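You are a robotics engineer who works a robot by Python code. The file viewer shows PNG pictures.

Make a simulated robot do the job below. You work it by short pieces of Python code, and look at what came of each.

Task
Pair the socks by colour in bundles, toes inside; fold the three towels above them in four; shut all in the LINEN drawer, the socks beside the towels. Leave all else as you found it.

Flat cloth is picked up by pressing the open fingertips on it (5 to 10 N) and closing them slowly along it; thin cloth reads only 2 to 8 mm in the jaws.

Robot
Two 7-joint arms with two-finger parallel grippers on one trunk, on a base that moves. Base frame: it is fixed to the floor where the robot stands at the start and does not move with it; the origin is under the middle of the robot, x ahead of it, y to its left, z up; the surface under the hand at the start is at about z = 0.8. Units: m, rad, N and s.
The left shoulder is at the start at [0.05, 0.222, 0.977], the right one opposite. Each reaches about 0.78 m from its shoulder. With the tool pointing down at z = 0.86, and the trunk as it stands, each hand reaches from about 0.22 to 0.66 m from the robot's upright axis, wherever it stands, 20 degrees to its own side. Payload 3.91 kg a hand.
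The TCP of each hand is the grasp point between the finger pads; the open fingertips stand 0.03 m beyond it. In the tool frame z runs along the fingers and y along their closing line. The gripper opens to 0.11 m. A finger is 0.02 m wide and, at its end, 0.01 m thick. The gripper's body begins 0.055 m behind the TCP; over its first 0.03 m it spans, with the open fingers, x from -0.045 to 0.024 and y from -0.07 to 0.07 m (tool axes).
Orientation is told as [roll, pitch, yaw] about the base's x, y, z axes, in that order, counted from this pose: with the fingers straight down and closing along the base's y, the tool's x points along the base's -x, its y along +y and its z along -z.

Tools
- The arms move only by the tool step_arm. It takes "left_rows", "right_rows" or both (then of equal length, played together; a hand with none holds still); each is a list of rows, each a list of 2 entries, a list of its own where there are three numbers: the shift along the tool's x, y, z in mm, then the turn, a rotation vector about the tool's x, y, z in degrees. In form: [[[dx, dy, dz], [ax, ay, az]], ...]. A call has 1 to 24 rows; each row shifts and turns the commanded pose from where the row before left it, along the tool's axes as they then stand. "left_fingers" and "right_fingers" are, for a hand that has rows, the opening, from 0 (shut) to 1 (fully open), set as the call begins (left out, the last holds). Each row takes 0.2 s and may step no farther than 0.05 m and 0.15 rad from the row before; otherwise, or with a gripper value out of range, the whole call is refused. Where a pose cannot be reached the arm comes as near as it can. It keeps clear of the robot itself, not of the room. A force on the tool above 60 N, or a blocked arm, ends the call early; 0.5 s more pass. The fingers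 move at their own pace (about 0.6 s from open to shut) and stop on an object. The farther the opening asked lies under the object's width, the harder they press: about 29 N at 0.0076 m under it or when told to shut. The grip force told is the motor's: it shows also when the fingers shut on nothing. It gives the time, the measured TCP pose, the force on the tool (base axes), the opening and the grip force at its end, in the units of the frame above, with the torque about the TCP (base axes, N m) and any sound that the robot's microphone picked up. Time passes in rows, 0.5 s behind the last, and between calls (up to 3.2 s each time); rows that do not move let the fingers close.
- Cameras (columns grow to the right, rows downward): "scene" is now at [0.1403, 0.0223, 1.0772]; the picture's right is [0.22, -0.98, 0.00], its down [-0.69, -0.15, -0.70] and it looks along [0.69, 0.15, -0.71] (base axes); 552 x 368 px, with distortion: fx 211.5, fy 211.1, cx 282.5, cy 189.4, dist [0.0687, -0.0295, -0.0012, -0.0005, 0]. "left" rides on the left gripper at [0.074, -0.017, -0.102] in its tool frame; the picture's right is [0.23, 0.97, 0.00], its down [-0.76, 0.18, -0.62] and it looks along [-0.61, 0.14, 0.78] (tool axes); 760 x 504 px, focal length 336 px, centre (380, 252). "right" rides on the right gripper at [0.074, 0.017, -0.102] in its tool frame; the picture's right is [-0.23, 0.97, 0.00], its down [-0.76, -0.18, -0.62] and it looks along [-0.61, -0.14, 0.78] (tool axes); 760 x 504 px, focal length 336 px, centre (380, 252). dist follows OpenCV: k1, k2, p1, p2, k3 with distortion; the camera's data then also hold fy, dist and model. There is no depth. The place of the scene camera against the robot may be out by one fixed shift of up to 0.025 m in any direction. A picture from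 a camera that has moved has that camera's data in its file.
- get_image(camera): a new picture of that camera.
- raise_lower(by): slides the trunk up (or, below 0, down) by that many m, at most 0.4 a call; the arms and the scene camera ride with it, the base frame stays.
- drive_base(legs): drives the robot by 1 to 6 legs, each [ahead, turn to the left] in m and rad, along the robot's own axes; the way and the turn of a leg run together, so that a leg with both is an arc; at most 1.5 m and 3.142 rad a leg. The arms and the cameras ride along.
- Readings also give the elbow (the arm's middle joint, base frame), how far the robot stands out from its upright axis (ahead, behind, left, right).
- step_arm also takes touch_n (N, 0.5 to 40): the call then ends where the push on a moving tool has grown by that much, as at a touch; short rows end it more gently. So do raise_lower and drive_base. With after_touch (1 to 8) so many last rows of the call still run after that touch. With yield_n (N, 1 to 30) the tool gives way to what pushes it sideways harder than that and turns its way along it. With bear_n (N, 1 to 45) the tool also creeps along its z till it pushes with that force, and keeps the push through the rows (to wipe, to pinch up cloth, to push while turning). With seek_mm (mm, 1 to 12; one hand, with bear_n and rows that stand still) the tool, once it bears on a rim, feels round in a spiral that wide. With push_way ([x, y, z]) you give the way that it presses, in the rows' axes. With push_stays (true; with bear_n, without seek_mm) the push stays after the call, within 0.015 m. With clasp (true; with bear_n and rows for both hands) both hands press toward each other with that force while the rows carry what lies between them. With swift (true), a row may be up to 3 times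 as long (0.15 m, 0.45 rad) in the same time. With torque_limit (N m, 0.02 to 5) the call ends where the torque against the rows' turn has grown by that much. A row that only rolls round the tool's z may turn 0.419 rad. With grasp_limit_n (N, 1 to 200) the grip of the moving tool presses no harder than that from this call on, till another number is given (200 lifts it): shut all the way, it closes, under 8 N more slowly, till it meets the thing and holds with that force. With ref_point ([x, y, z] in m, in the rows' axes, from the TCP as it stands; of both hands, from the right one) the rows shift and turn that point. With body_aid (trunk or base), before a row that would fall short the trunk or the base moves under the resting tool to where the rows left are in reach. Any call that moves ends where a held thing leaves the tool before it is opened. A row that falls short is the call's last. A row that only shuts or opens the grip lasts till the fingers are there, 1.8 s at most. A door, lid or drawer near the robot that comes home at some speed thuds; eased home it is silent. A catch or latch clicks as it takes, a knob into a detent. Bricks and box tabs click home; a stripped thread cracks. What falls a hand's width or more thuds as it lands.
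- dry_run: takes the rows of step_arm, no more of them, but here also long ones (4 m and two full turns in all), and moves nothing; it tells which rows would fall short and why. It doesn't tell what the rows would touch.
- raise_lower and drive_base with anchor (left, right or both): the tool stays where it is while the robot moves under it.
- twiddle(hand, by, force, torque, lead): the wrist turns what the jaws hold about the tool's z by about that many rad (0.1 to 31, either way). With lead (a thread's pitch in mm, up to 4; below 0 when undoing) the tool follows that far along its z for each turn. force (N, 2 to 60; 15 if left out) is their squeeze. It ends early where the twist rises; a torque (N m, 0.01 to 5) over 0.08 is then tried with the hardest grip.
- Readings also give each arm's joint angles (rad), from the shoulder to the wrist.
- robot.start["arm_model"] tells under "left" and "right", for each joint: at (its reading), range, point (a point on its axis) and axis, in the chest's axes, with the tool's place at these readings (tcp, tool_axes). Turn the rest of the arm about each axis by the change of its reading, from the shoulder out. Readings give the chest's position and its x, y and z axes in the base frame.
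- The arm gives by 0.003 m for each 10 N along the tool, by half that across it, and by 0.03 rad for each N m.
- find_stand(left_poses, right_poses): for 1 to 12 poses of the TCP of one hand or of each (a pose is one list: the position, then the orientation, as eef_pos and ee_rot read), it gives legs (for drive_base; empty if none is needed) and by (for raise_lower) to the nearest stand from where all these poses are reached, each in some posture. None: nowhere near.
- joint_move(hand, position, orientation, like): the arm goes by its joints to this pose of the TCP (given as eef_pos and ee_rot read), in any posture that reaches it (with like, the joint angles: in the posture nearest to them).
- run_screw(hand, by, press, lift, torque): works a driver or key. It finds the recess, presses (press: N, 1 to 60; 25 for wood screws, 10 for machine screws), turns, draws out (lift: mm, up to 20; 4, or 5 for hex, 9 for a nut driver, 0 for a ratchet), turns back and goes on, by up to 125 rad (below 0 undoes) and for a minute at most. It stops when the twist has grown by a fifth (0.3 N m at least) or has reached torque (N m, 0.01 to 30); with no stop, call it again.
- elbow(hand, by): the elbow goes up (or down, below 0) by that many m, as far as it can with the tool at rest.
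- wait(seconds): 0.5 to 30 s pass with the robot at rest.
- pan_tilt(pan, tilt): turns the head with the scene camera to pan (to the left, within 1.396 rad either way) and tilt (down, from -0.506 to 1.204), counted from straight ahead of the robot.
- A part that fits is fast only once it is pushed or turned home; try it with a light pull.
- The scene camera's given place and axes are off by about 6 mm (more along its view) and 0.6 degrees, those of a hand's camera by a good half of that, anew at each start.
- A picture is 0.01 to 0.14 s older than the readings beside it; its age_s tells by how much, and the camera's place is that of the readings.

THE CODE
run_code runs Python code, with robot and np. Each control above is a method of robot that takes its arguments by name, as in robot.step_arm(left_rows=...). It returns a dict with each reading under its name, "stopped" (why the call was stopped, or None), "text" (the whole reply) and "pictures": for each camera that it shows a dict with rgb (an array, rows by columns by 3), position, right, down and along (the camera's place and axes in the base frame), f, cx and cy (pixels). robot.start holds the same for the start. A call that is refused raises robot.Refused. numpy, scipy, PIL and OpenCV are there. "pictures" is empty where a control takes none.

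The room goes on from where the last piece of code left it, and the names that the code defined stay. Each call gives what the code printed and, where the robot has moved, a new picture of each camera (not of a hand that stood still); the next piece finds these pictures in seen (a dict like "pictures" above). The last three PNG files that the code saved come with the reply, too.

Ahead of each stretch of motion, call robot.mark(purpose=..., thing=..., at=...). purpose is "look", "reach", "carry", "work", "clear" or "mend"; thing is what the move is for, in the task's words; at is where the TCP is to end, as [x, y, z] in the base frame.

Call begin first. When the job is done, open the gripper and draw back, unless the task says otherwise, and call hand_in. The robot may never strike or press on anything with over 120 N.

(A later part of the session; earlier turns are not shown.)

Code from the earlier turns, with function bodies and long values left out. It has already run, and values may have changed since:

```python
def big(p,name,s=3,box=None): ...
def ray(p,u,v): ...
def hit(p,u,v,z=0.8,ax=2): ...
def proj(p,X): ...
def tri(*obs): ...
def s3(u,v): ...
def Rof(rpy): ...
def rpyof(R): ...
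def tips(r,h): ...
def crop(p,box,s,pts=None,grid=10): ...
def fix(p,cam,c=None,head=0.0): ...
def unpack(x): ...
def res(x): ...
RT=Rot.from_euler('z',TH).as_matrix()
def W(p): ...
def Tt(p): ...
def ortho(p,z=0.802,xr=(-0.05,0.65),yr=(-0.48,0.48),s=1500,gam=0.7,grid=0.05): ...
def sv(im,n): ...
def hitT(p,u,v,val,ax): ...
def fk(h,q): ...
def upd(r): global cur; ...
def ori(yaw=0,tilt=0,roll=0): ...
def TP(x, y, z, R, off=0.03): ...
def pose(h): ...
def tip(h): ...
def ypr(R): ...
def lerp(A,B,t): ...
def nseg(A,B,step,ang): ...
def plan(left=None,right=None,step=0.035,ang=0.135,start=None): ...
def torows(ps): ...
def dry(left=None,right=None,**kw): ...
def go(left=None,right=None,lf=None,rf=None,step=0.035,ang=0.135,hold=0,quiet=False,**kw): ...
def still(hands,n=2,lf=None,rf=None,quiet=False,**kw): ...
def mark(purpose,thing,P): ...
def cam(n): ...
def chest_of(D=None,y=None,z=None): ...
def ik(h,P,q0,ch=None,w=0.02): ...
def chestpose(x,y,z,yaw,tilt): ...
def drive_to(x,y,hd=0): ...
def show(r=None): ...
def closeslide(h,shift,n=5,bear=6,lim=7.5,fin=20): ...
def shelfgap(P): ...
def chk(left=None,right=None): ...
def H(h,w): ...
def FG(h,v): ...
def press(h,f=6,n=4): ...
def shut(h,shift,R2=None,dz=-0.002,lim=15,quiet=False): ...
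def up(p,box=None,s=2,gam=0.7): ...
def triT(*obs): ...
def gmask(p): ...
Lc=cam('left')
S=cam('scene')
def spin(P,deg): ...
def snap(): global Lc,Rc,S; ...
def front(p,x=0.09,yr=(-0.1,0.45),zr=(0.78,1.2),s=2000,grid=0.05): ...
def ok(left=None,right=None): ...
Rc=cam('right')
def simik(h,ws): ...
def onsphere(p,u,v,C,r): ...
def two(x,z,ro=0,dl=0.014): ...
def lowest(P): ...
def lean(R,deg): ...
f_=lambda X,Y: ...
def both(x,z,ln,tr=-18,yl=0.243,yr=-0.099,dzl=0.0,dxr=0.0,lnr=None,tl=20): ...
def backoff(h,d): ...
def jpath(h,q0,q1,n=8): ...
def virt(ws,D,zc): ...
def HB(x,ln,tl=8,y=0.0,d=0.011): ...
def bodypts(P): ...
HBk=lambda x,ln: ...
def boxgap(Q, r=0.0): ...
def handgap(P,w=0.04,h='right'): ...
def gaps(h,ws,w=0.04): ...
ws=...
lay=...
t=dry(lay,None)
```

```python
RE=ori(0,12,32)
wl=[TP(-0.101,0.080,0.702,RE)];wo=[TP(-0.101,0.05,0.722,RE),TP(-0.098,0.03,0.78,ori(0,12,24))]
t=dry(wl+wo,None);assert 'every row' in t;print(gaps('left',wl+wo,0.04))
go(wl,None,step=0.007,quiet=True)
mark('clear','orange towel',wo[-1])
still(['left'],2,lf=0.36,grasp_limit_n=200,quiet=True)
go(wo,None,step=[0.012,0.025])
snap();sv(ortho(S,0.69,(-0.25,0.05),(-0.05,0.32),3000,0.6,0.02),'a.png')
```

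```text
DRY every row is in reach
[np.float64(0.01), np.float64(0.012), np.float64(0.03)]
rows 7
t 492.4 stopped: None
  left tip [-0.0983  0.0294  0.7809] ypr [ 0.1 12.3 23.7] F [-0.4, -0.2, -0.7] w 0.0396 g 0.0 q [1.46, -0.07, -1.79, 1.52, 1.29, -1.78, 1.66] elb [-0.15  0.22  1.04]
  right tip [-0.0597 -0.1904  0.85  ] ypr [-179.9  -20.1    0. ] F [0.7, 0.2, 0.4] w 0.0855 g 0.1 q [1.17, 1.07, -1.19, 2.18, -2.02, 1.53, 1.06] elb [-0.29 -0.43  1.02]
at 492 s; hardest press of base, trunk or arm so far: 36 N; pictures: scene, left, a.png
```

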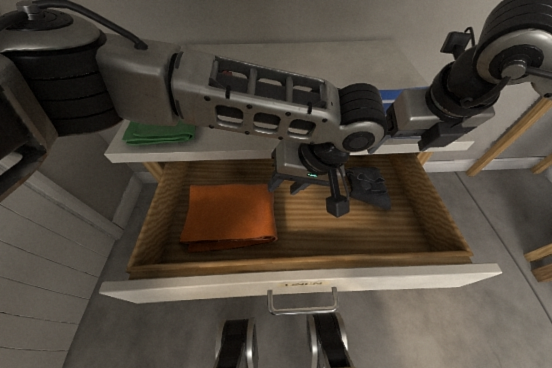

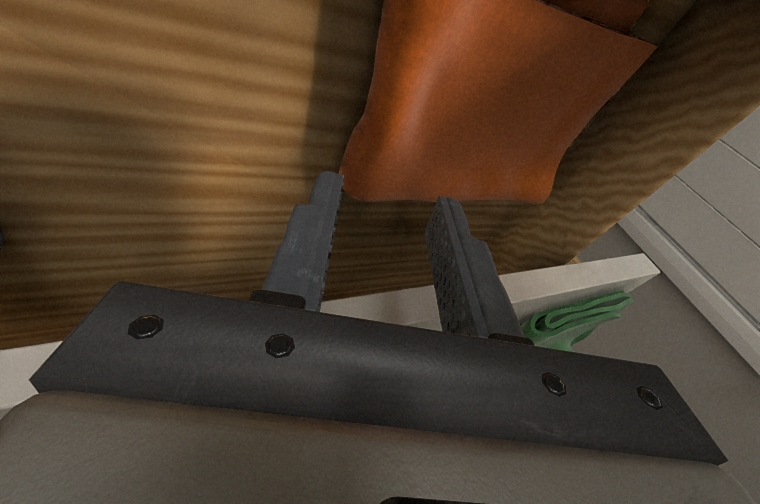

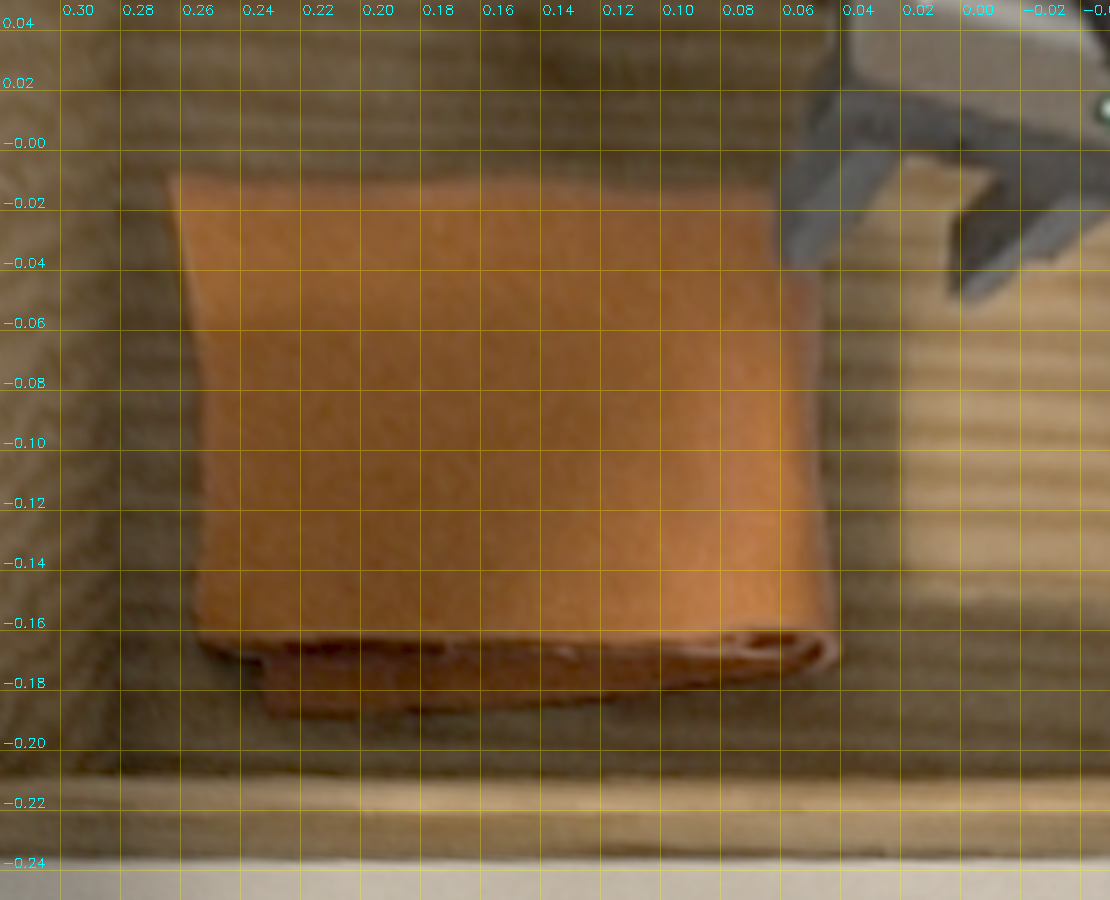

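```python
RP=ori(0,3,13)
ws=[TP(-0.07,0.10,0.85,ori(0,8,14)),TP(0.09,0.238,0.855,RP)]
simik('left',ws);t=dry(ws,None);assert 'every row' in t;print(gaps('left',ws,0.05))
mark('reach','green towel',TP(0.095,0.245,0.81,RP))
go(ws,None,lf=0.48,step=0.04)
snap();sv(crop(Lc,(300,0,700,340),3,None,20),'a.png');sv(ortho(Lc,0.815,(0.0,0.2),(0.17,0.42),4000,0.6,0.02),'b.png')
```

```text
left q [ 1.59  0.36 -1.64  1.04  1.4  -1.63  0.67] maxerr 0.0001 elb [-0.16  0.35  1.08] wrist [0.08 0.19 1.07] wrist zmin 0.992
DRY every row is in reach
[np.float64(0.07), np.float64(0.043)]
rows 9
t 494.7 stopped: None
  left tip [0.0904 0.2389 0.8535] ypr [ 0.1  2.6 13. ] F [-0.3, -0.4, -0.2] w 0.0525 g 0.0 q [1.58, 0.36, -1.64, 1.03, 1.41, -1.63, 0.67] elb [-0.16  0.35  1.08]
  right tip [-0.0598 -0.1903  0.85  ] ypr [-179.9  -20.1    0. ] F [-0.2, 0.6, 0.3] w 0.0855 g 0.0 q [1.17, 1.07, -1.19, 2.18, -2.02, 1.53, 1.06] elb [-0.29 -0.43  1.02]
at 495 s; hardest press of base, trunk or arm so far: 36 N; pictures: scene, left, a.png, b.png
```

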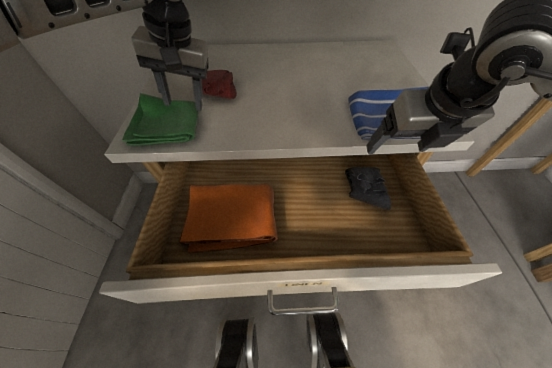

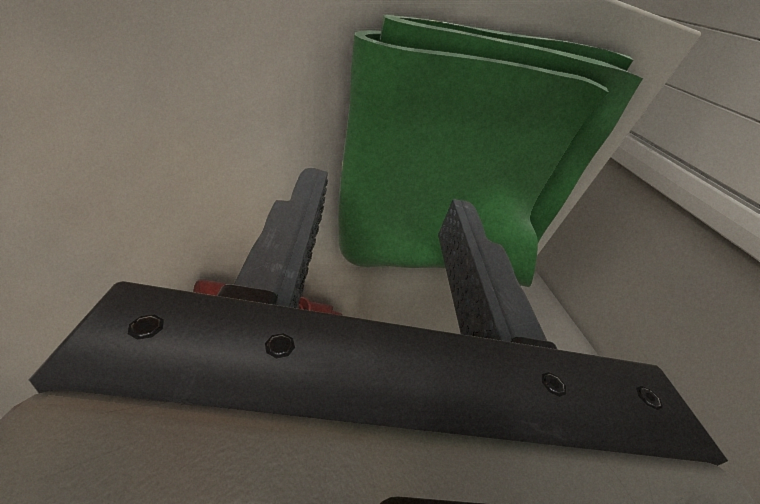

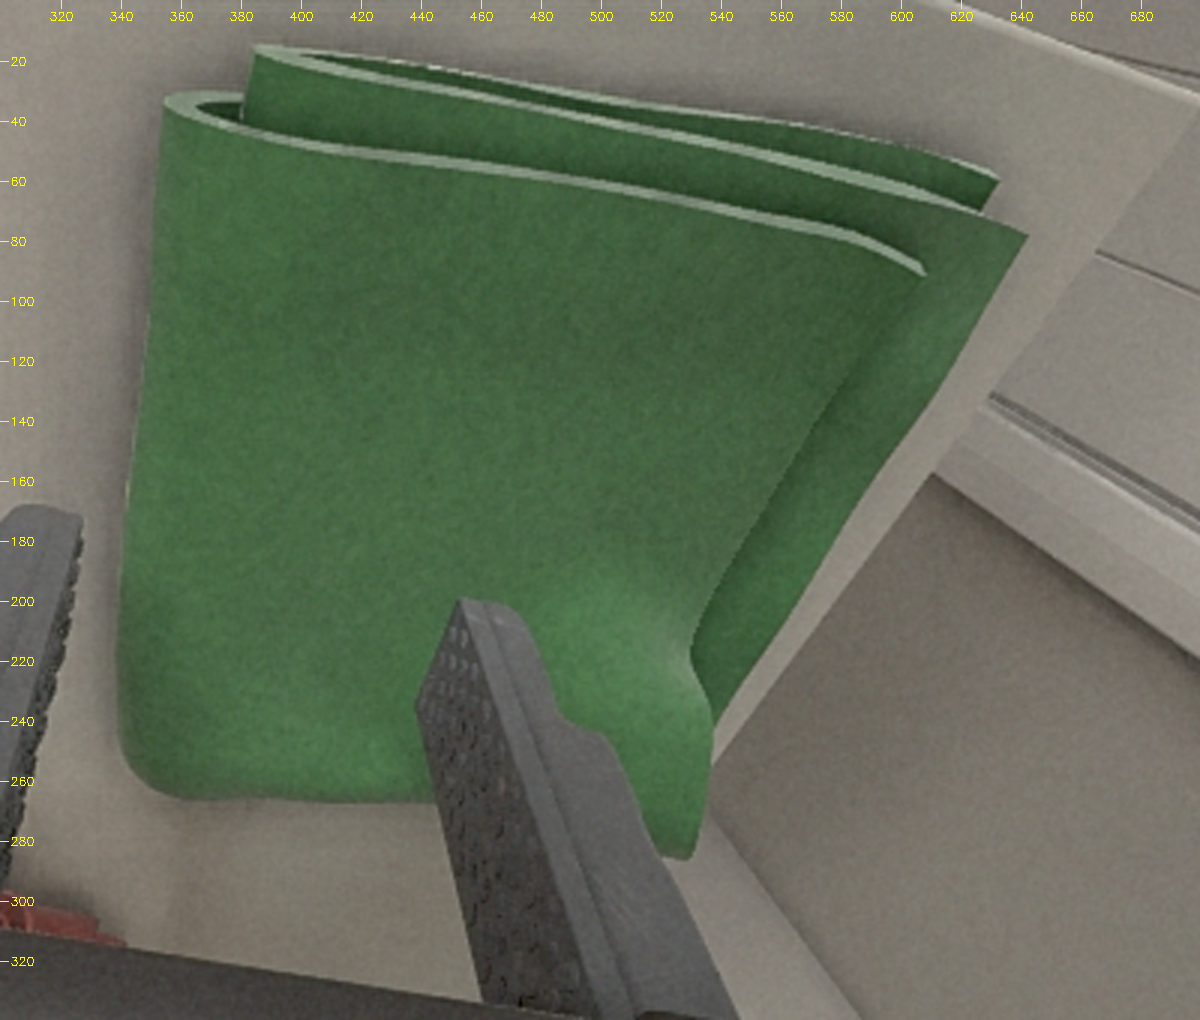

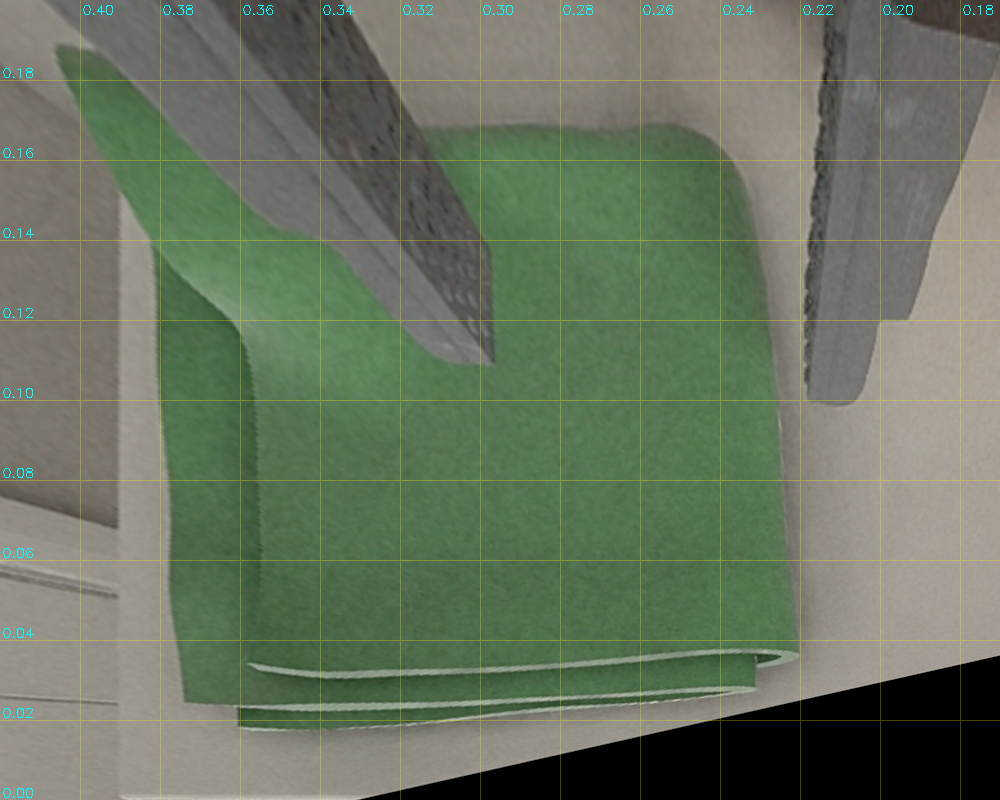

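```python
RP=ori(4,3,13)
go([TP(0.096,0.2445,0.825,RP),TP(0.096,0.2455,0.811,RP)],None,step=[0.02,0.008],quiet=True)
still(['left'],3,bear_n=6)
mark('work','green towel',TP(0.095,0.26,0.808,ori(4,3,21)))
shut('left',[-0.001,0.014],R2=ori(4,3,21),dz=-0.0015,lim=22)
snap();sv(crop(Lc,(260,0,580,320),3,None,20),'a.png')
```

```text
t 496.6 stopped: None
  left tip [0.0964 0.2454 0.8078] ypr [ 3.8  3.1 13. ] F [-0.4, -0.5, 3.2] w 0.0525 g 0.0 q [1.5, 0.33, -1.65, 0.95, 1.36, -1.55, 0.7] elb [-0.16  0.34  1.06]
  right tip [-0.0599 -0.1905  0.8501] ypr [-179.9  -20.1    0. ] F [-0.7, 0.8, 0.4] w 0.0855 g 0.0 q [1.17, 1.07, -1.19, 2.18, -2.02, 1.53, 1.06] elb [-0.29 -0.43  1.02]
rows 11
t 499.0 stopped: None
  left tip [0.0957 0.2592 0.8083] ypr [ 3.9  3.  21.3] F [-0.7, 0.2, 4.8] w 0.0126 g 19.4 q [1.51, 0.28, -1.71, 0.9, 1.3, -1.61, 0.71] elb [-0.15  0.33  1.06]
  right tip [-0.06   -0.1905  0.8501] ypr [-179.9  -20.1    0. ] F [-0.5, 0.9, 0.6] w 0.0855 g 0.1 q [1.17, 1.07, -1.19, 2.18, -2.02, 1.53, 1.06] elb [-0.29 -0.43  1.02]
at 499 s; hardest press of base, trunk or arm so far: 36 N; pictures: scene, left, a.png
```

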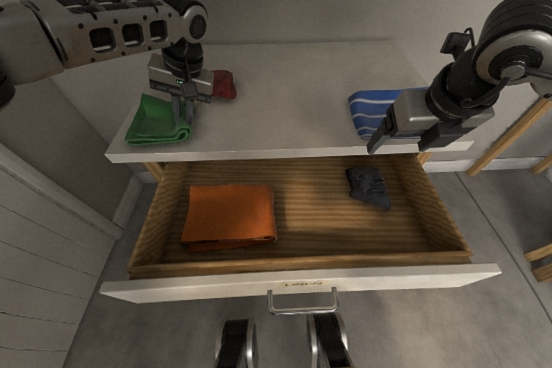

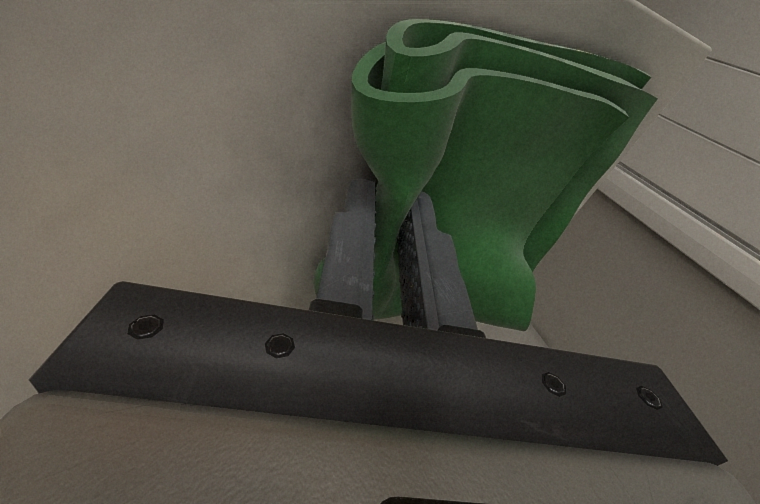

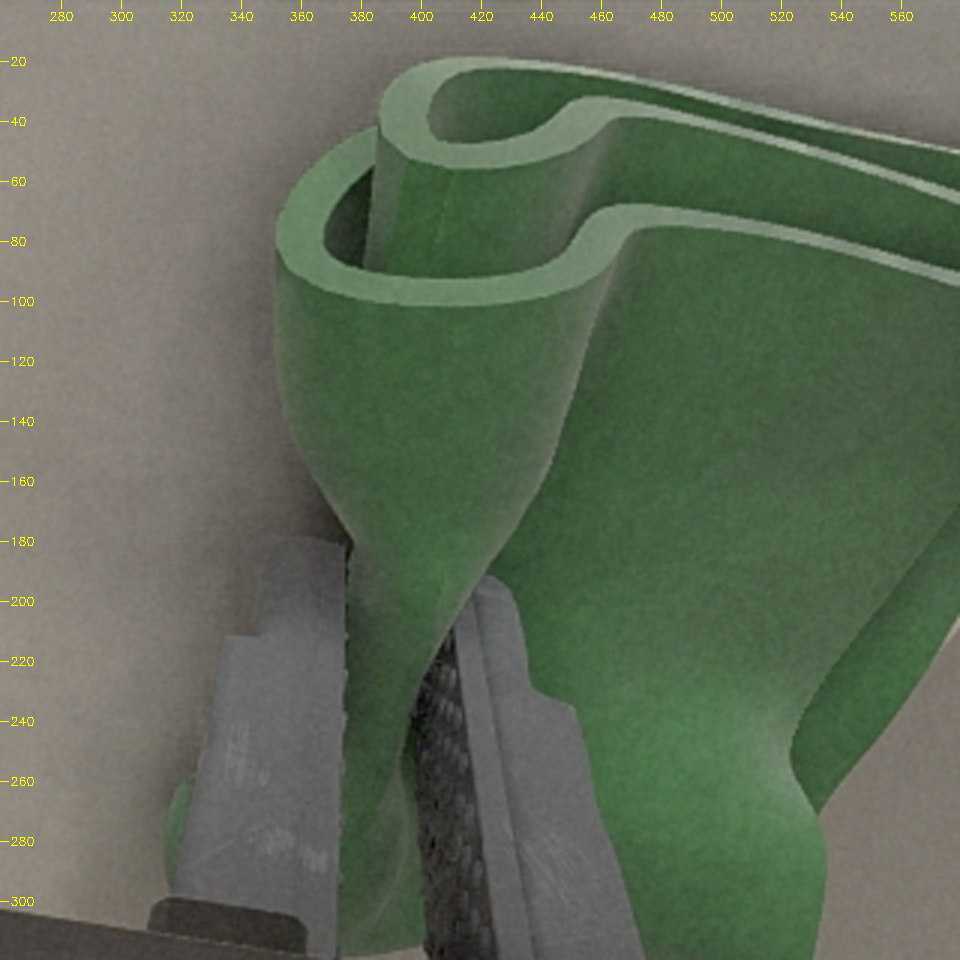

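```python
ws=[TP(0.095,0.28,0.86,ori(4,3,16)),TP(0.09,0.30,0.945,ori(-5,3,4)),TP(0.02,0.19,0.955,ori(-65,0,0)),TP(-0.06,0.04,0.94,ori(-125,0,0)),TP(-0.12,-0.09,0.885,ori(-178,0,0)),TP(-0.13,-0.128,0.822,ori(-180,0,0))]
lay=[TP(-0.13,-0.118,0.80,ori(-180,0,4)),TP(-0.13,-0.07,0.75,ori(-180,0,16)),TP(-0.13,-0.018,0.701,ori(-180,0,28)),TP(-0.13,0.015,0.725,ori(-180,0,28))]
RB=ori(180,-12,9)
Rw=[TP(-0.02,-0.19,0.86,ori(180,-18,2)),TP(0.05,-0.185,0.865,ori(180,-14,6))]+[TP(0.092,-0.178,0.855,RB)]*4
simik('left',ws);simik('left',ws+lay);dry(ws+lay,Rw+[Rw[-1]]*4);print(gaps('left',ws+lay,0.014)[1:])
```

```text
left q [ 1.48 -0.29 -1.6   1.23  1.49 -1.54 -1.63] maxerr 0.0 elb [-0.17  0.16  1.05] wrist [-0.13 -0.13  1.04] wrist zmin 1.033
left q [ 1.19  0.52 -1.67  1.87  1.26 -0.92 -1.78] maxerr 0.0001 elb [-0.2   0.39  0.98] wrist [-0.13  0.12  0.92] wrist zmin 0.895
DRY every row is in reach
[np.float64(0.064), np.float64(0.144), np.float64(0.145), np.float64(0.134), np.float64(0.108), np.float64(0.097), np.float64(0.058), np.float64(0.024), np.float64(0.024)]
at 499 s; hardest press of base, trunk or arm so far: 36 N; pictures: scene
```

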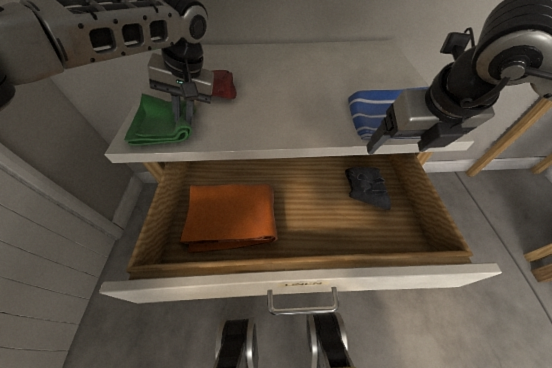

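```python
mark('carry','green towel',lay[2])
go(ws,Rw,lf=0,rf=0.43,step=[0.02,0.022,0.022,0.022,0.022,0.014],ang=0.12,grasp_limit_n=200)
snap();sv(crop(S,(240,100,440,290),5,None,20),'a.png')
```

```text
rows 40
t 507.9 stopped: None
  left tip [-0.1295 -0.1281  0.8198] ypr [-179.9   -0.4    0.2] F [-0.9, 0.6, -0.5] w 0.0089 g 26.8 q [1.48, -0.29, -1.6, 1.23, 1.49, -1.53, -1.62] elb [-0.16  0.16  1.05]
  right tip [ 0.0923 -0.1782  0.8546] ypr [179.9 -12.    8.9] F [1.4, 0.9, -1.6] w 0.0477 g 0.1 q [1.37, 0.55, -1.27, 1.31, -2.04, 1.66, 0.71] elb [-0.18 -0.32  1.03]
at 508 s; hardest press of base, trunk or arm so far: 36 N; pictures: scene, right, left, a.png
```

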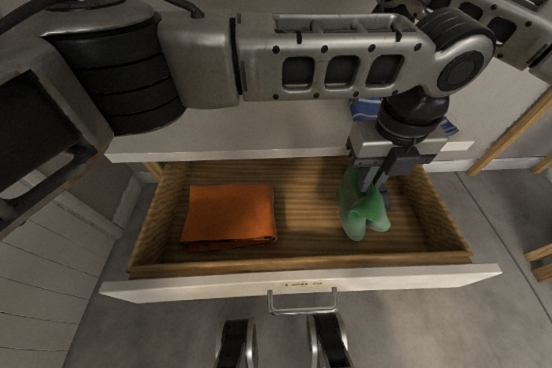

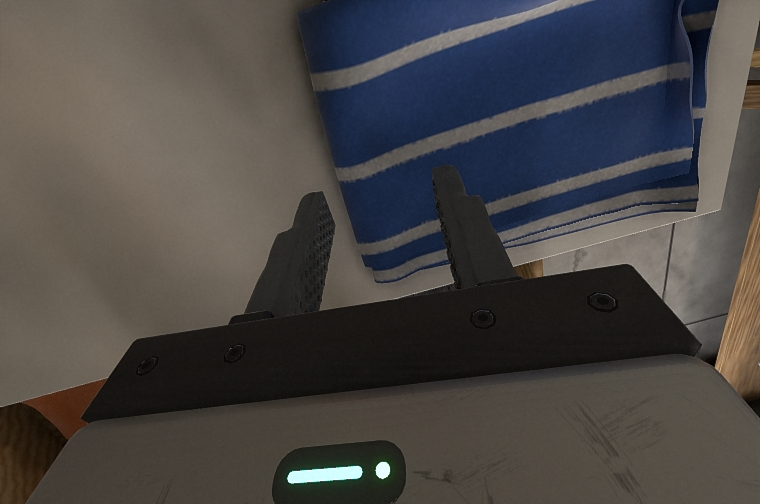

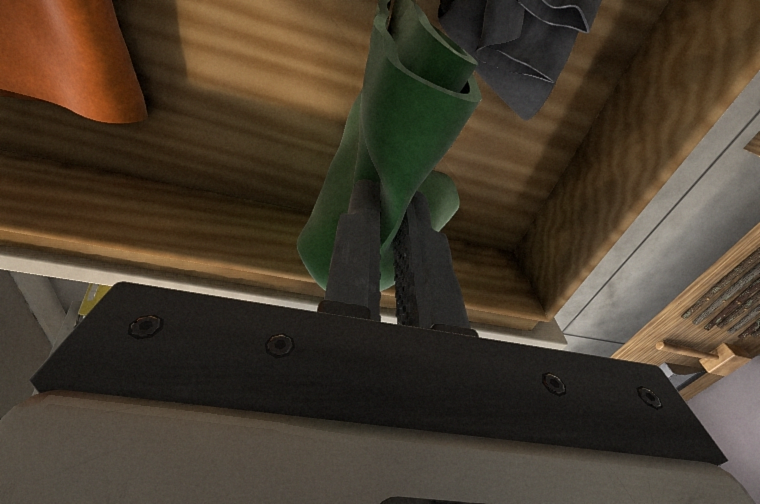

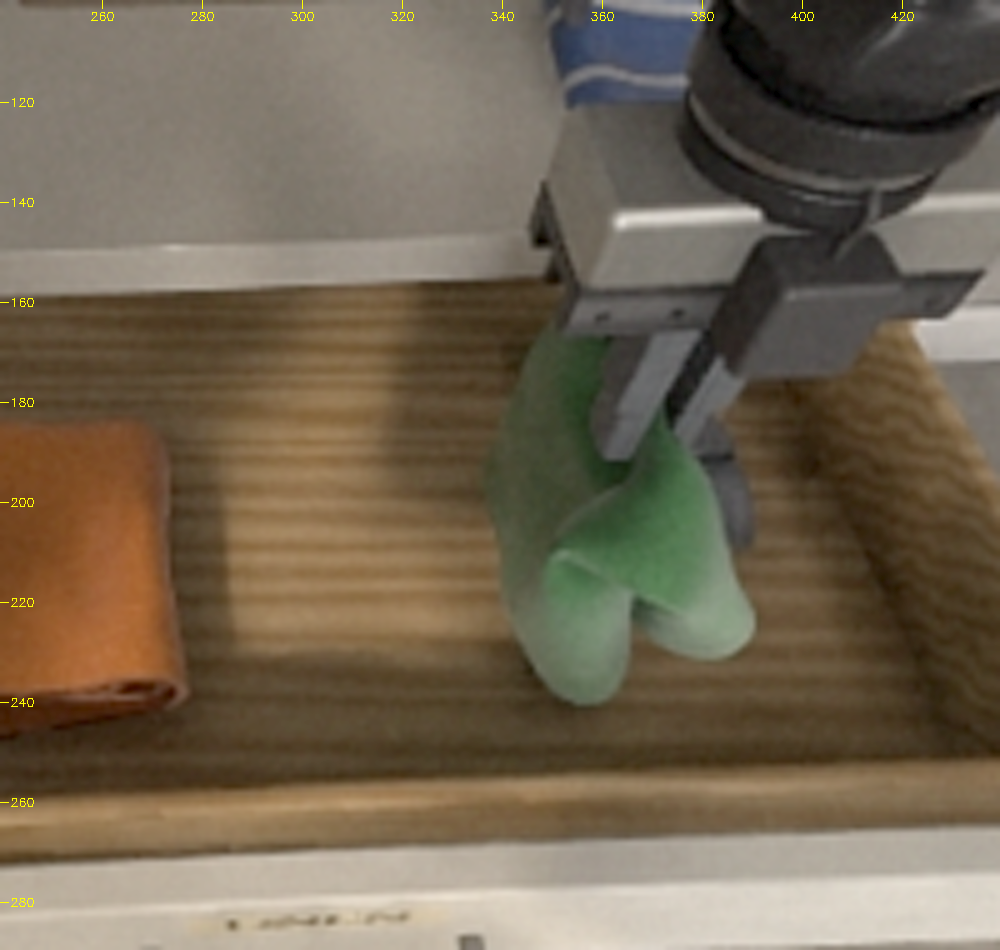

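```python
lay=[TP(-0.128,-0.116,0.802,ori(-180,0,4)),TP(-0.128,-0.066,0.752,ori(-180,0,16)),TP(-0.128,-0.012,0.702,ori(-180,0,28))]
t=dry(lay,None);assert 'every row' in t
go(lay,None,step=[0.008,0.013,0.013])
snap();sv(crop(S,(240,130,440,290),5,None,20),'a.png')
```

```text
DRY every row is in reach
rows 16
t 512.5 stopped: None
  left tip [-0.1287 -0.0116  0.7016] ypr [-179.9    0.5   27.9] F [-0.4, 1.1, 1.4] w 0.0085 g 26.1 q [1.15, 0.41, -1.69, 1.77, 1.23, -0.9, -1.77] elb [-0.19  0.37  0.96]
  right tip [ 0.0923 -0.1782  0.8547] ypr [179.9 -12.    8.9] F [1.2, 0.1, -0.9] w 0.0477 g 0.0 q [1.37, 0.55, -1.27, 1.31, -2.04, 1.66, 0.71] elb [-0.18 -0.32  1.03]
at 513 s; hardest press of base, trunk or arm so far: 36 N; pictures: scene, left, a.png
```

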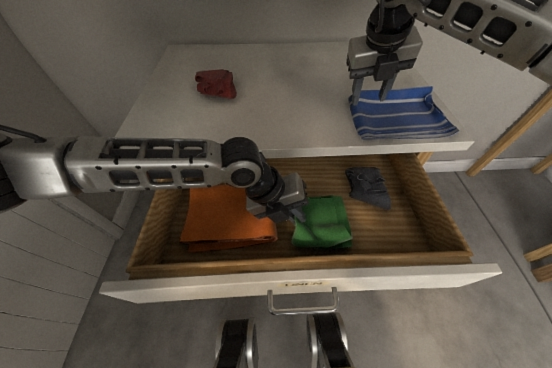

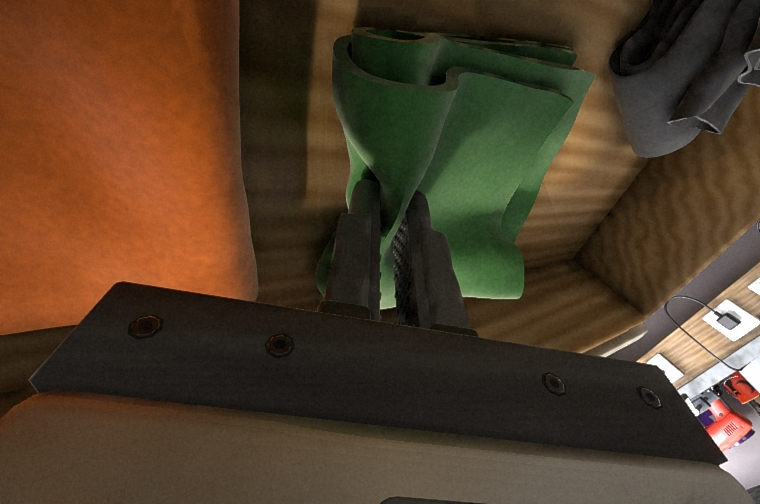

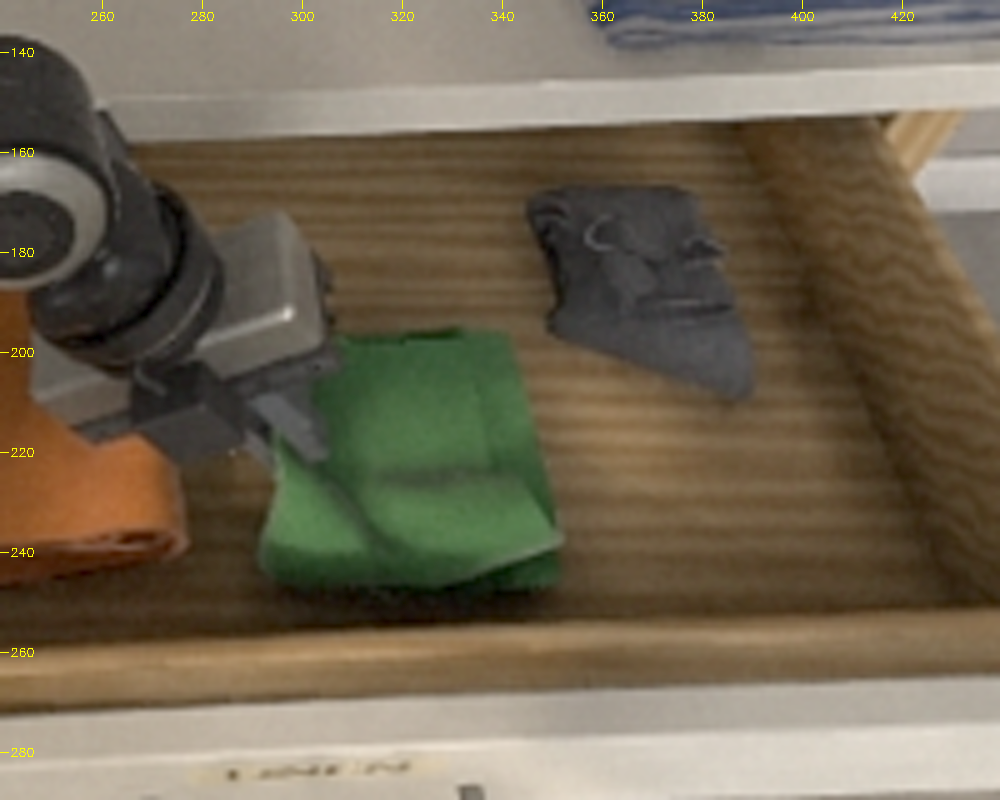

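```python
RR_=ori(-175,-47,0)
wo=[TP(-0.128,0.014,0.724,ori(-180,0,28)),TP(-0.122,0.04,0.79,ori(-180,-2,20))]
w2=[TP(-0.03,0.11,0.865,ori(-180,-18,6)),TP(0.195,0.19,0.885,RR_)]
gr=[TP(0.268,0.2,0.809,RR_)]
simik('left',wo+w2);simik('left',wo+w2+gr);t=dry(wo+w2+gr,None);print(gaps('left',wo+w2,0.04),lowest(gr[0]))
mark('clear','green towel',wo[-1])
still(['left'],2,lf=0.34,grasp_limit_n=200,quiet=True)
go(wo,None,step=[0.012,0.025],quiet=True)
snap();sv(crop(S,(240,130,440,290),5,None,20),'a.png')
```

```text
left q [ 1.57  0.46 -1.71  1.31  0.84 -1.02 -1.93] maxerr 0.0 elb [-0.17  0.38  1.07] wrist [0.03 0.18 1.03] wrist zmin 0.907
left q [ 1.4   0.17 -1.7   0.63  0.96 -0.71 -2.24] maxerr 0.0002 elb [-0.15  0.29  1.02] wrist [0.11 0.19 0.96] wrist zmin 0.907
DRY every row is in reach
[np.float64(0.022), np.float64(0.034), np.float64(0.061), np.float64(0.062)] 0.834
at 515 s; hardest press of base, trunk or arm so far: 36 N; pictures: scene, left, a.png
```

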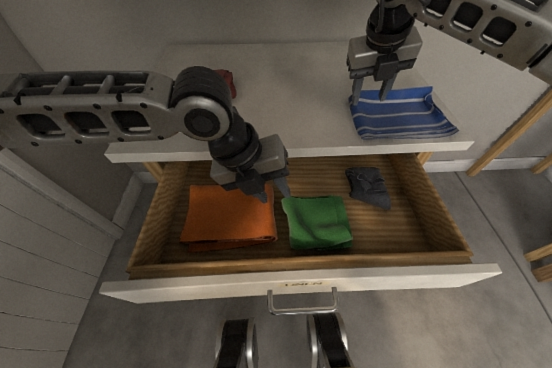

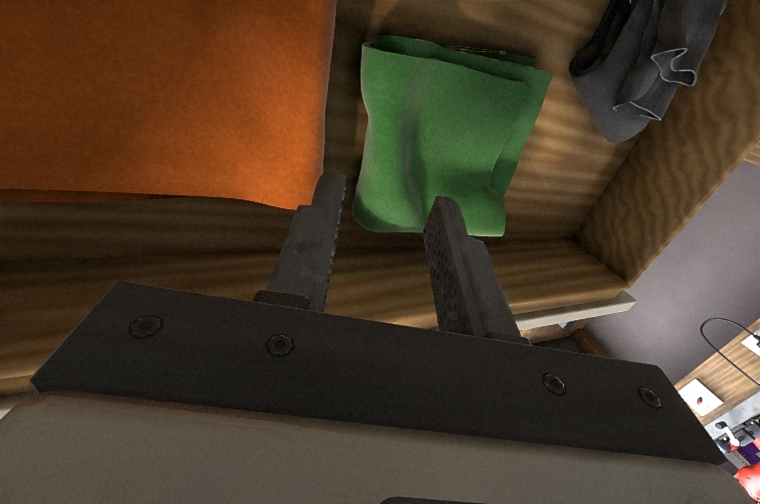

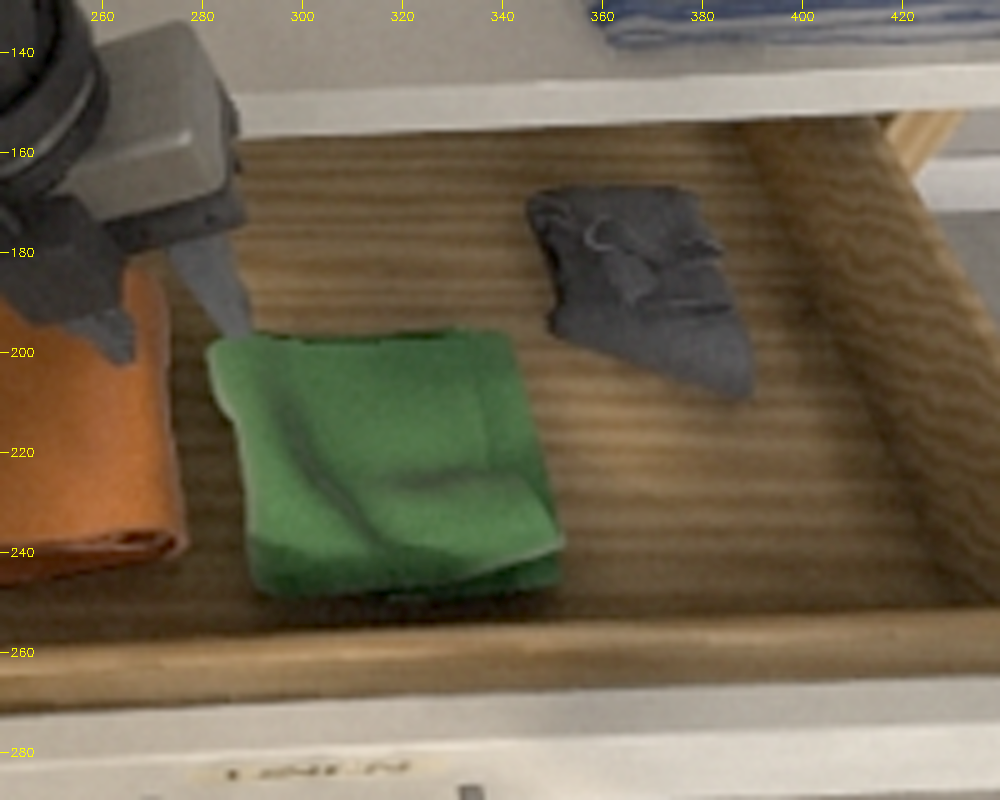

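```python
mark('reach','red socks',gr[0])
go(w2,None,lf=1.0,step=0.04)
snap();sv(crop(Lc,(220,0,580,300),3,None,20),'a.png');sv(ortho(Lc,0.82,(0.16,0.34),(0.11,0.30),4500,0.5,0.02),'b.png');sv(ortho(S,0.82,(0.16,0.34),(0.11,0.30),4500,0.5,0.02),'c.png')
```

```text
rows 10
t 517.5 stopped: None
  left tip [0.1954 0.1892 0.8834] ypr [-175.6  -46.6   -0.3] F [2.3, 0.4, 1.2] w 0.1095 g 0.1 q [1.56, 0.45, -1.7, 1.3, 0.85, -1.02, -1.95] elb [-0.17  0.38  1.07]
  right tip [ 0.0924 -0.1782  0.8548] ypr [179.9 -12.1   8.9] F [-0.4, 1.4, 0.4] w 0.0477 g 0.0 q [1.37, 0.55, -1.27, 1.31, -2.04, 1.66, 0.71] elb [-0.18 -0.32  1.03]
at 517 s; hardest press of base, trunk or arm so far: 36 N; pictures: scene, left, a.png, b.png, c.png
```

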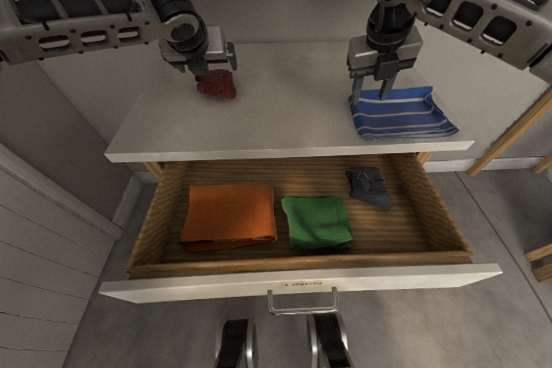

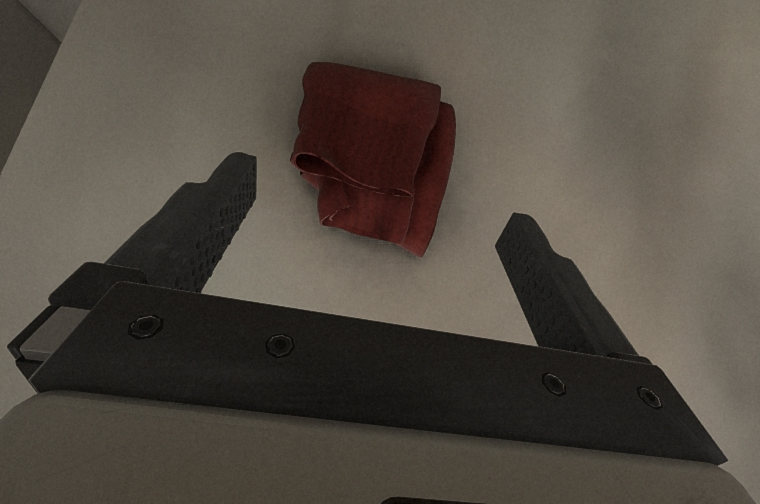

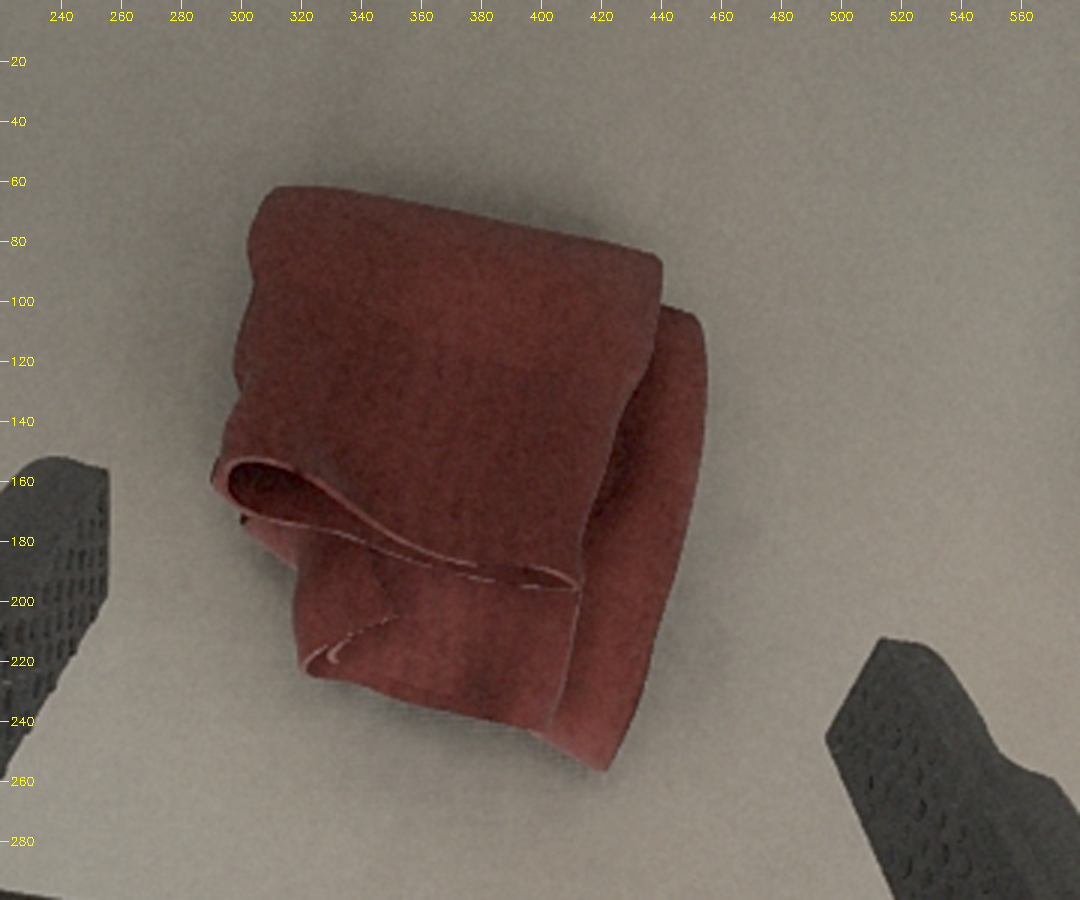

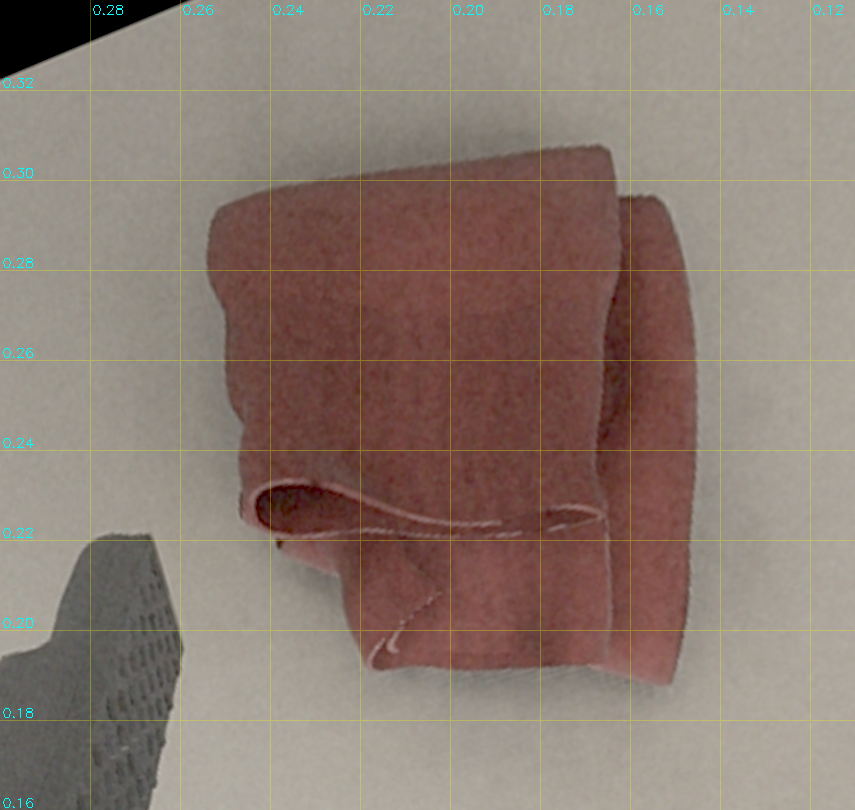

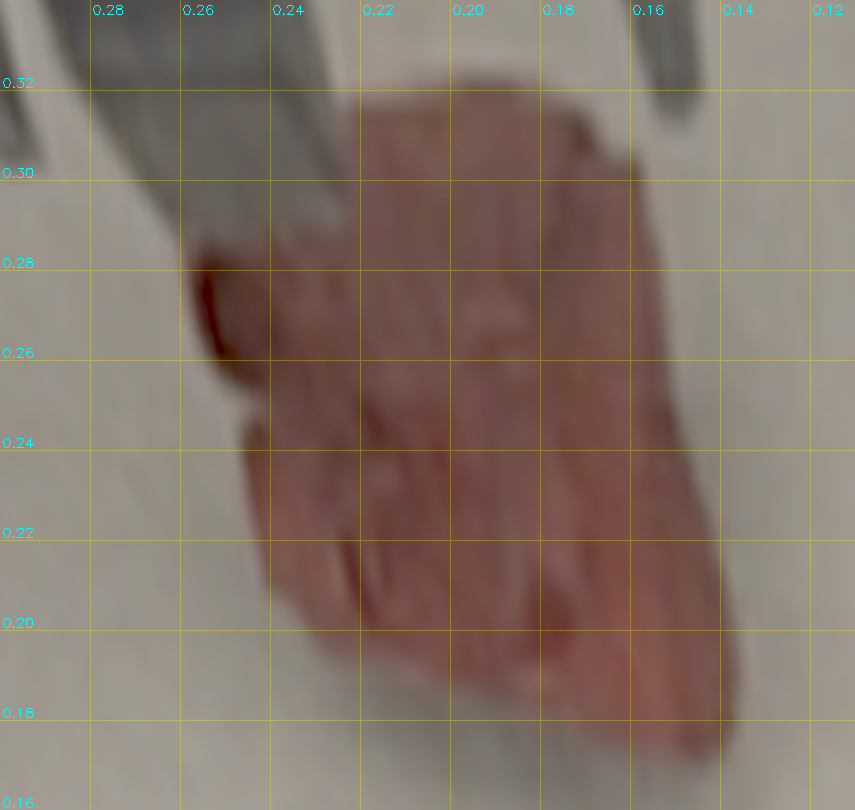

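```python
RR_=ori(-177,-45,0);G=np.array([0.270,0.1975,0.8085]);ax=RT.T@RR_[:,2]
ws=[TP(*(G-0.065*ax),RR_),TP(*G,RR_)];simik('left',ws);t=dry(ws,None);assert 'every row' in t
go(ws,None,step=[0.025,0.016],quiet=True)
still(['left'],16,lf=0.15,grasp_limit_n=12)
snap();sv(crop(Lc,(220,20,540,300),4,None,20),'a.png')
```

```text
left q [ 1.4   0.14 -1.67  0.55  1.06 -0.7  -2.39] maxerr 0.0001 elb [-0.15  0.28  1.02] wrist [0.11 0.19 0.96] wrist zmin 0.964
DRY every row is in reach
t 527.5 stopped: None
  left tip [0.27   0.1973 0.8094] ypr [-176.5  -45.4    0.5] F [3.2, 0.6, 3.4] w 0.0226 g 10.2 q [1.39, 0.14, -1.65, 0.57, 1.03, -0.7, -2.37] elb [-0.15  0.29  1.02]
  right tip [ 0.0922 -0.1782  0.8547] ypr [179.9 -12.    8.9] F [-0.5, 1.4, 0.5] w 0.0477 g 0.0 q [1.37, 0.55, -1.27, 1.31, -2.04, 1.66, 0.71] elb [-0.18 -0.32  1.03]
at 528 s; hardest press of base, trunk or arm so far: 36 N; pictures: scene, left, a.png
```

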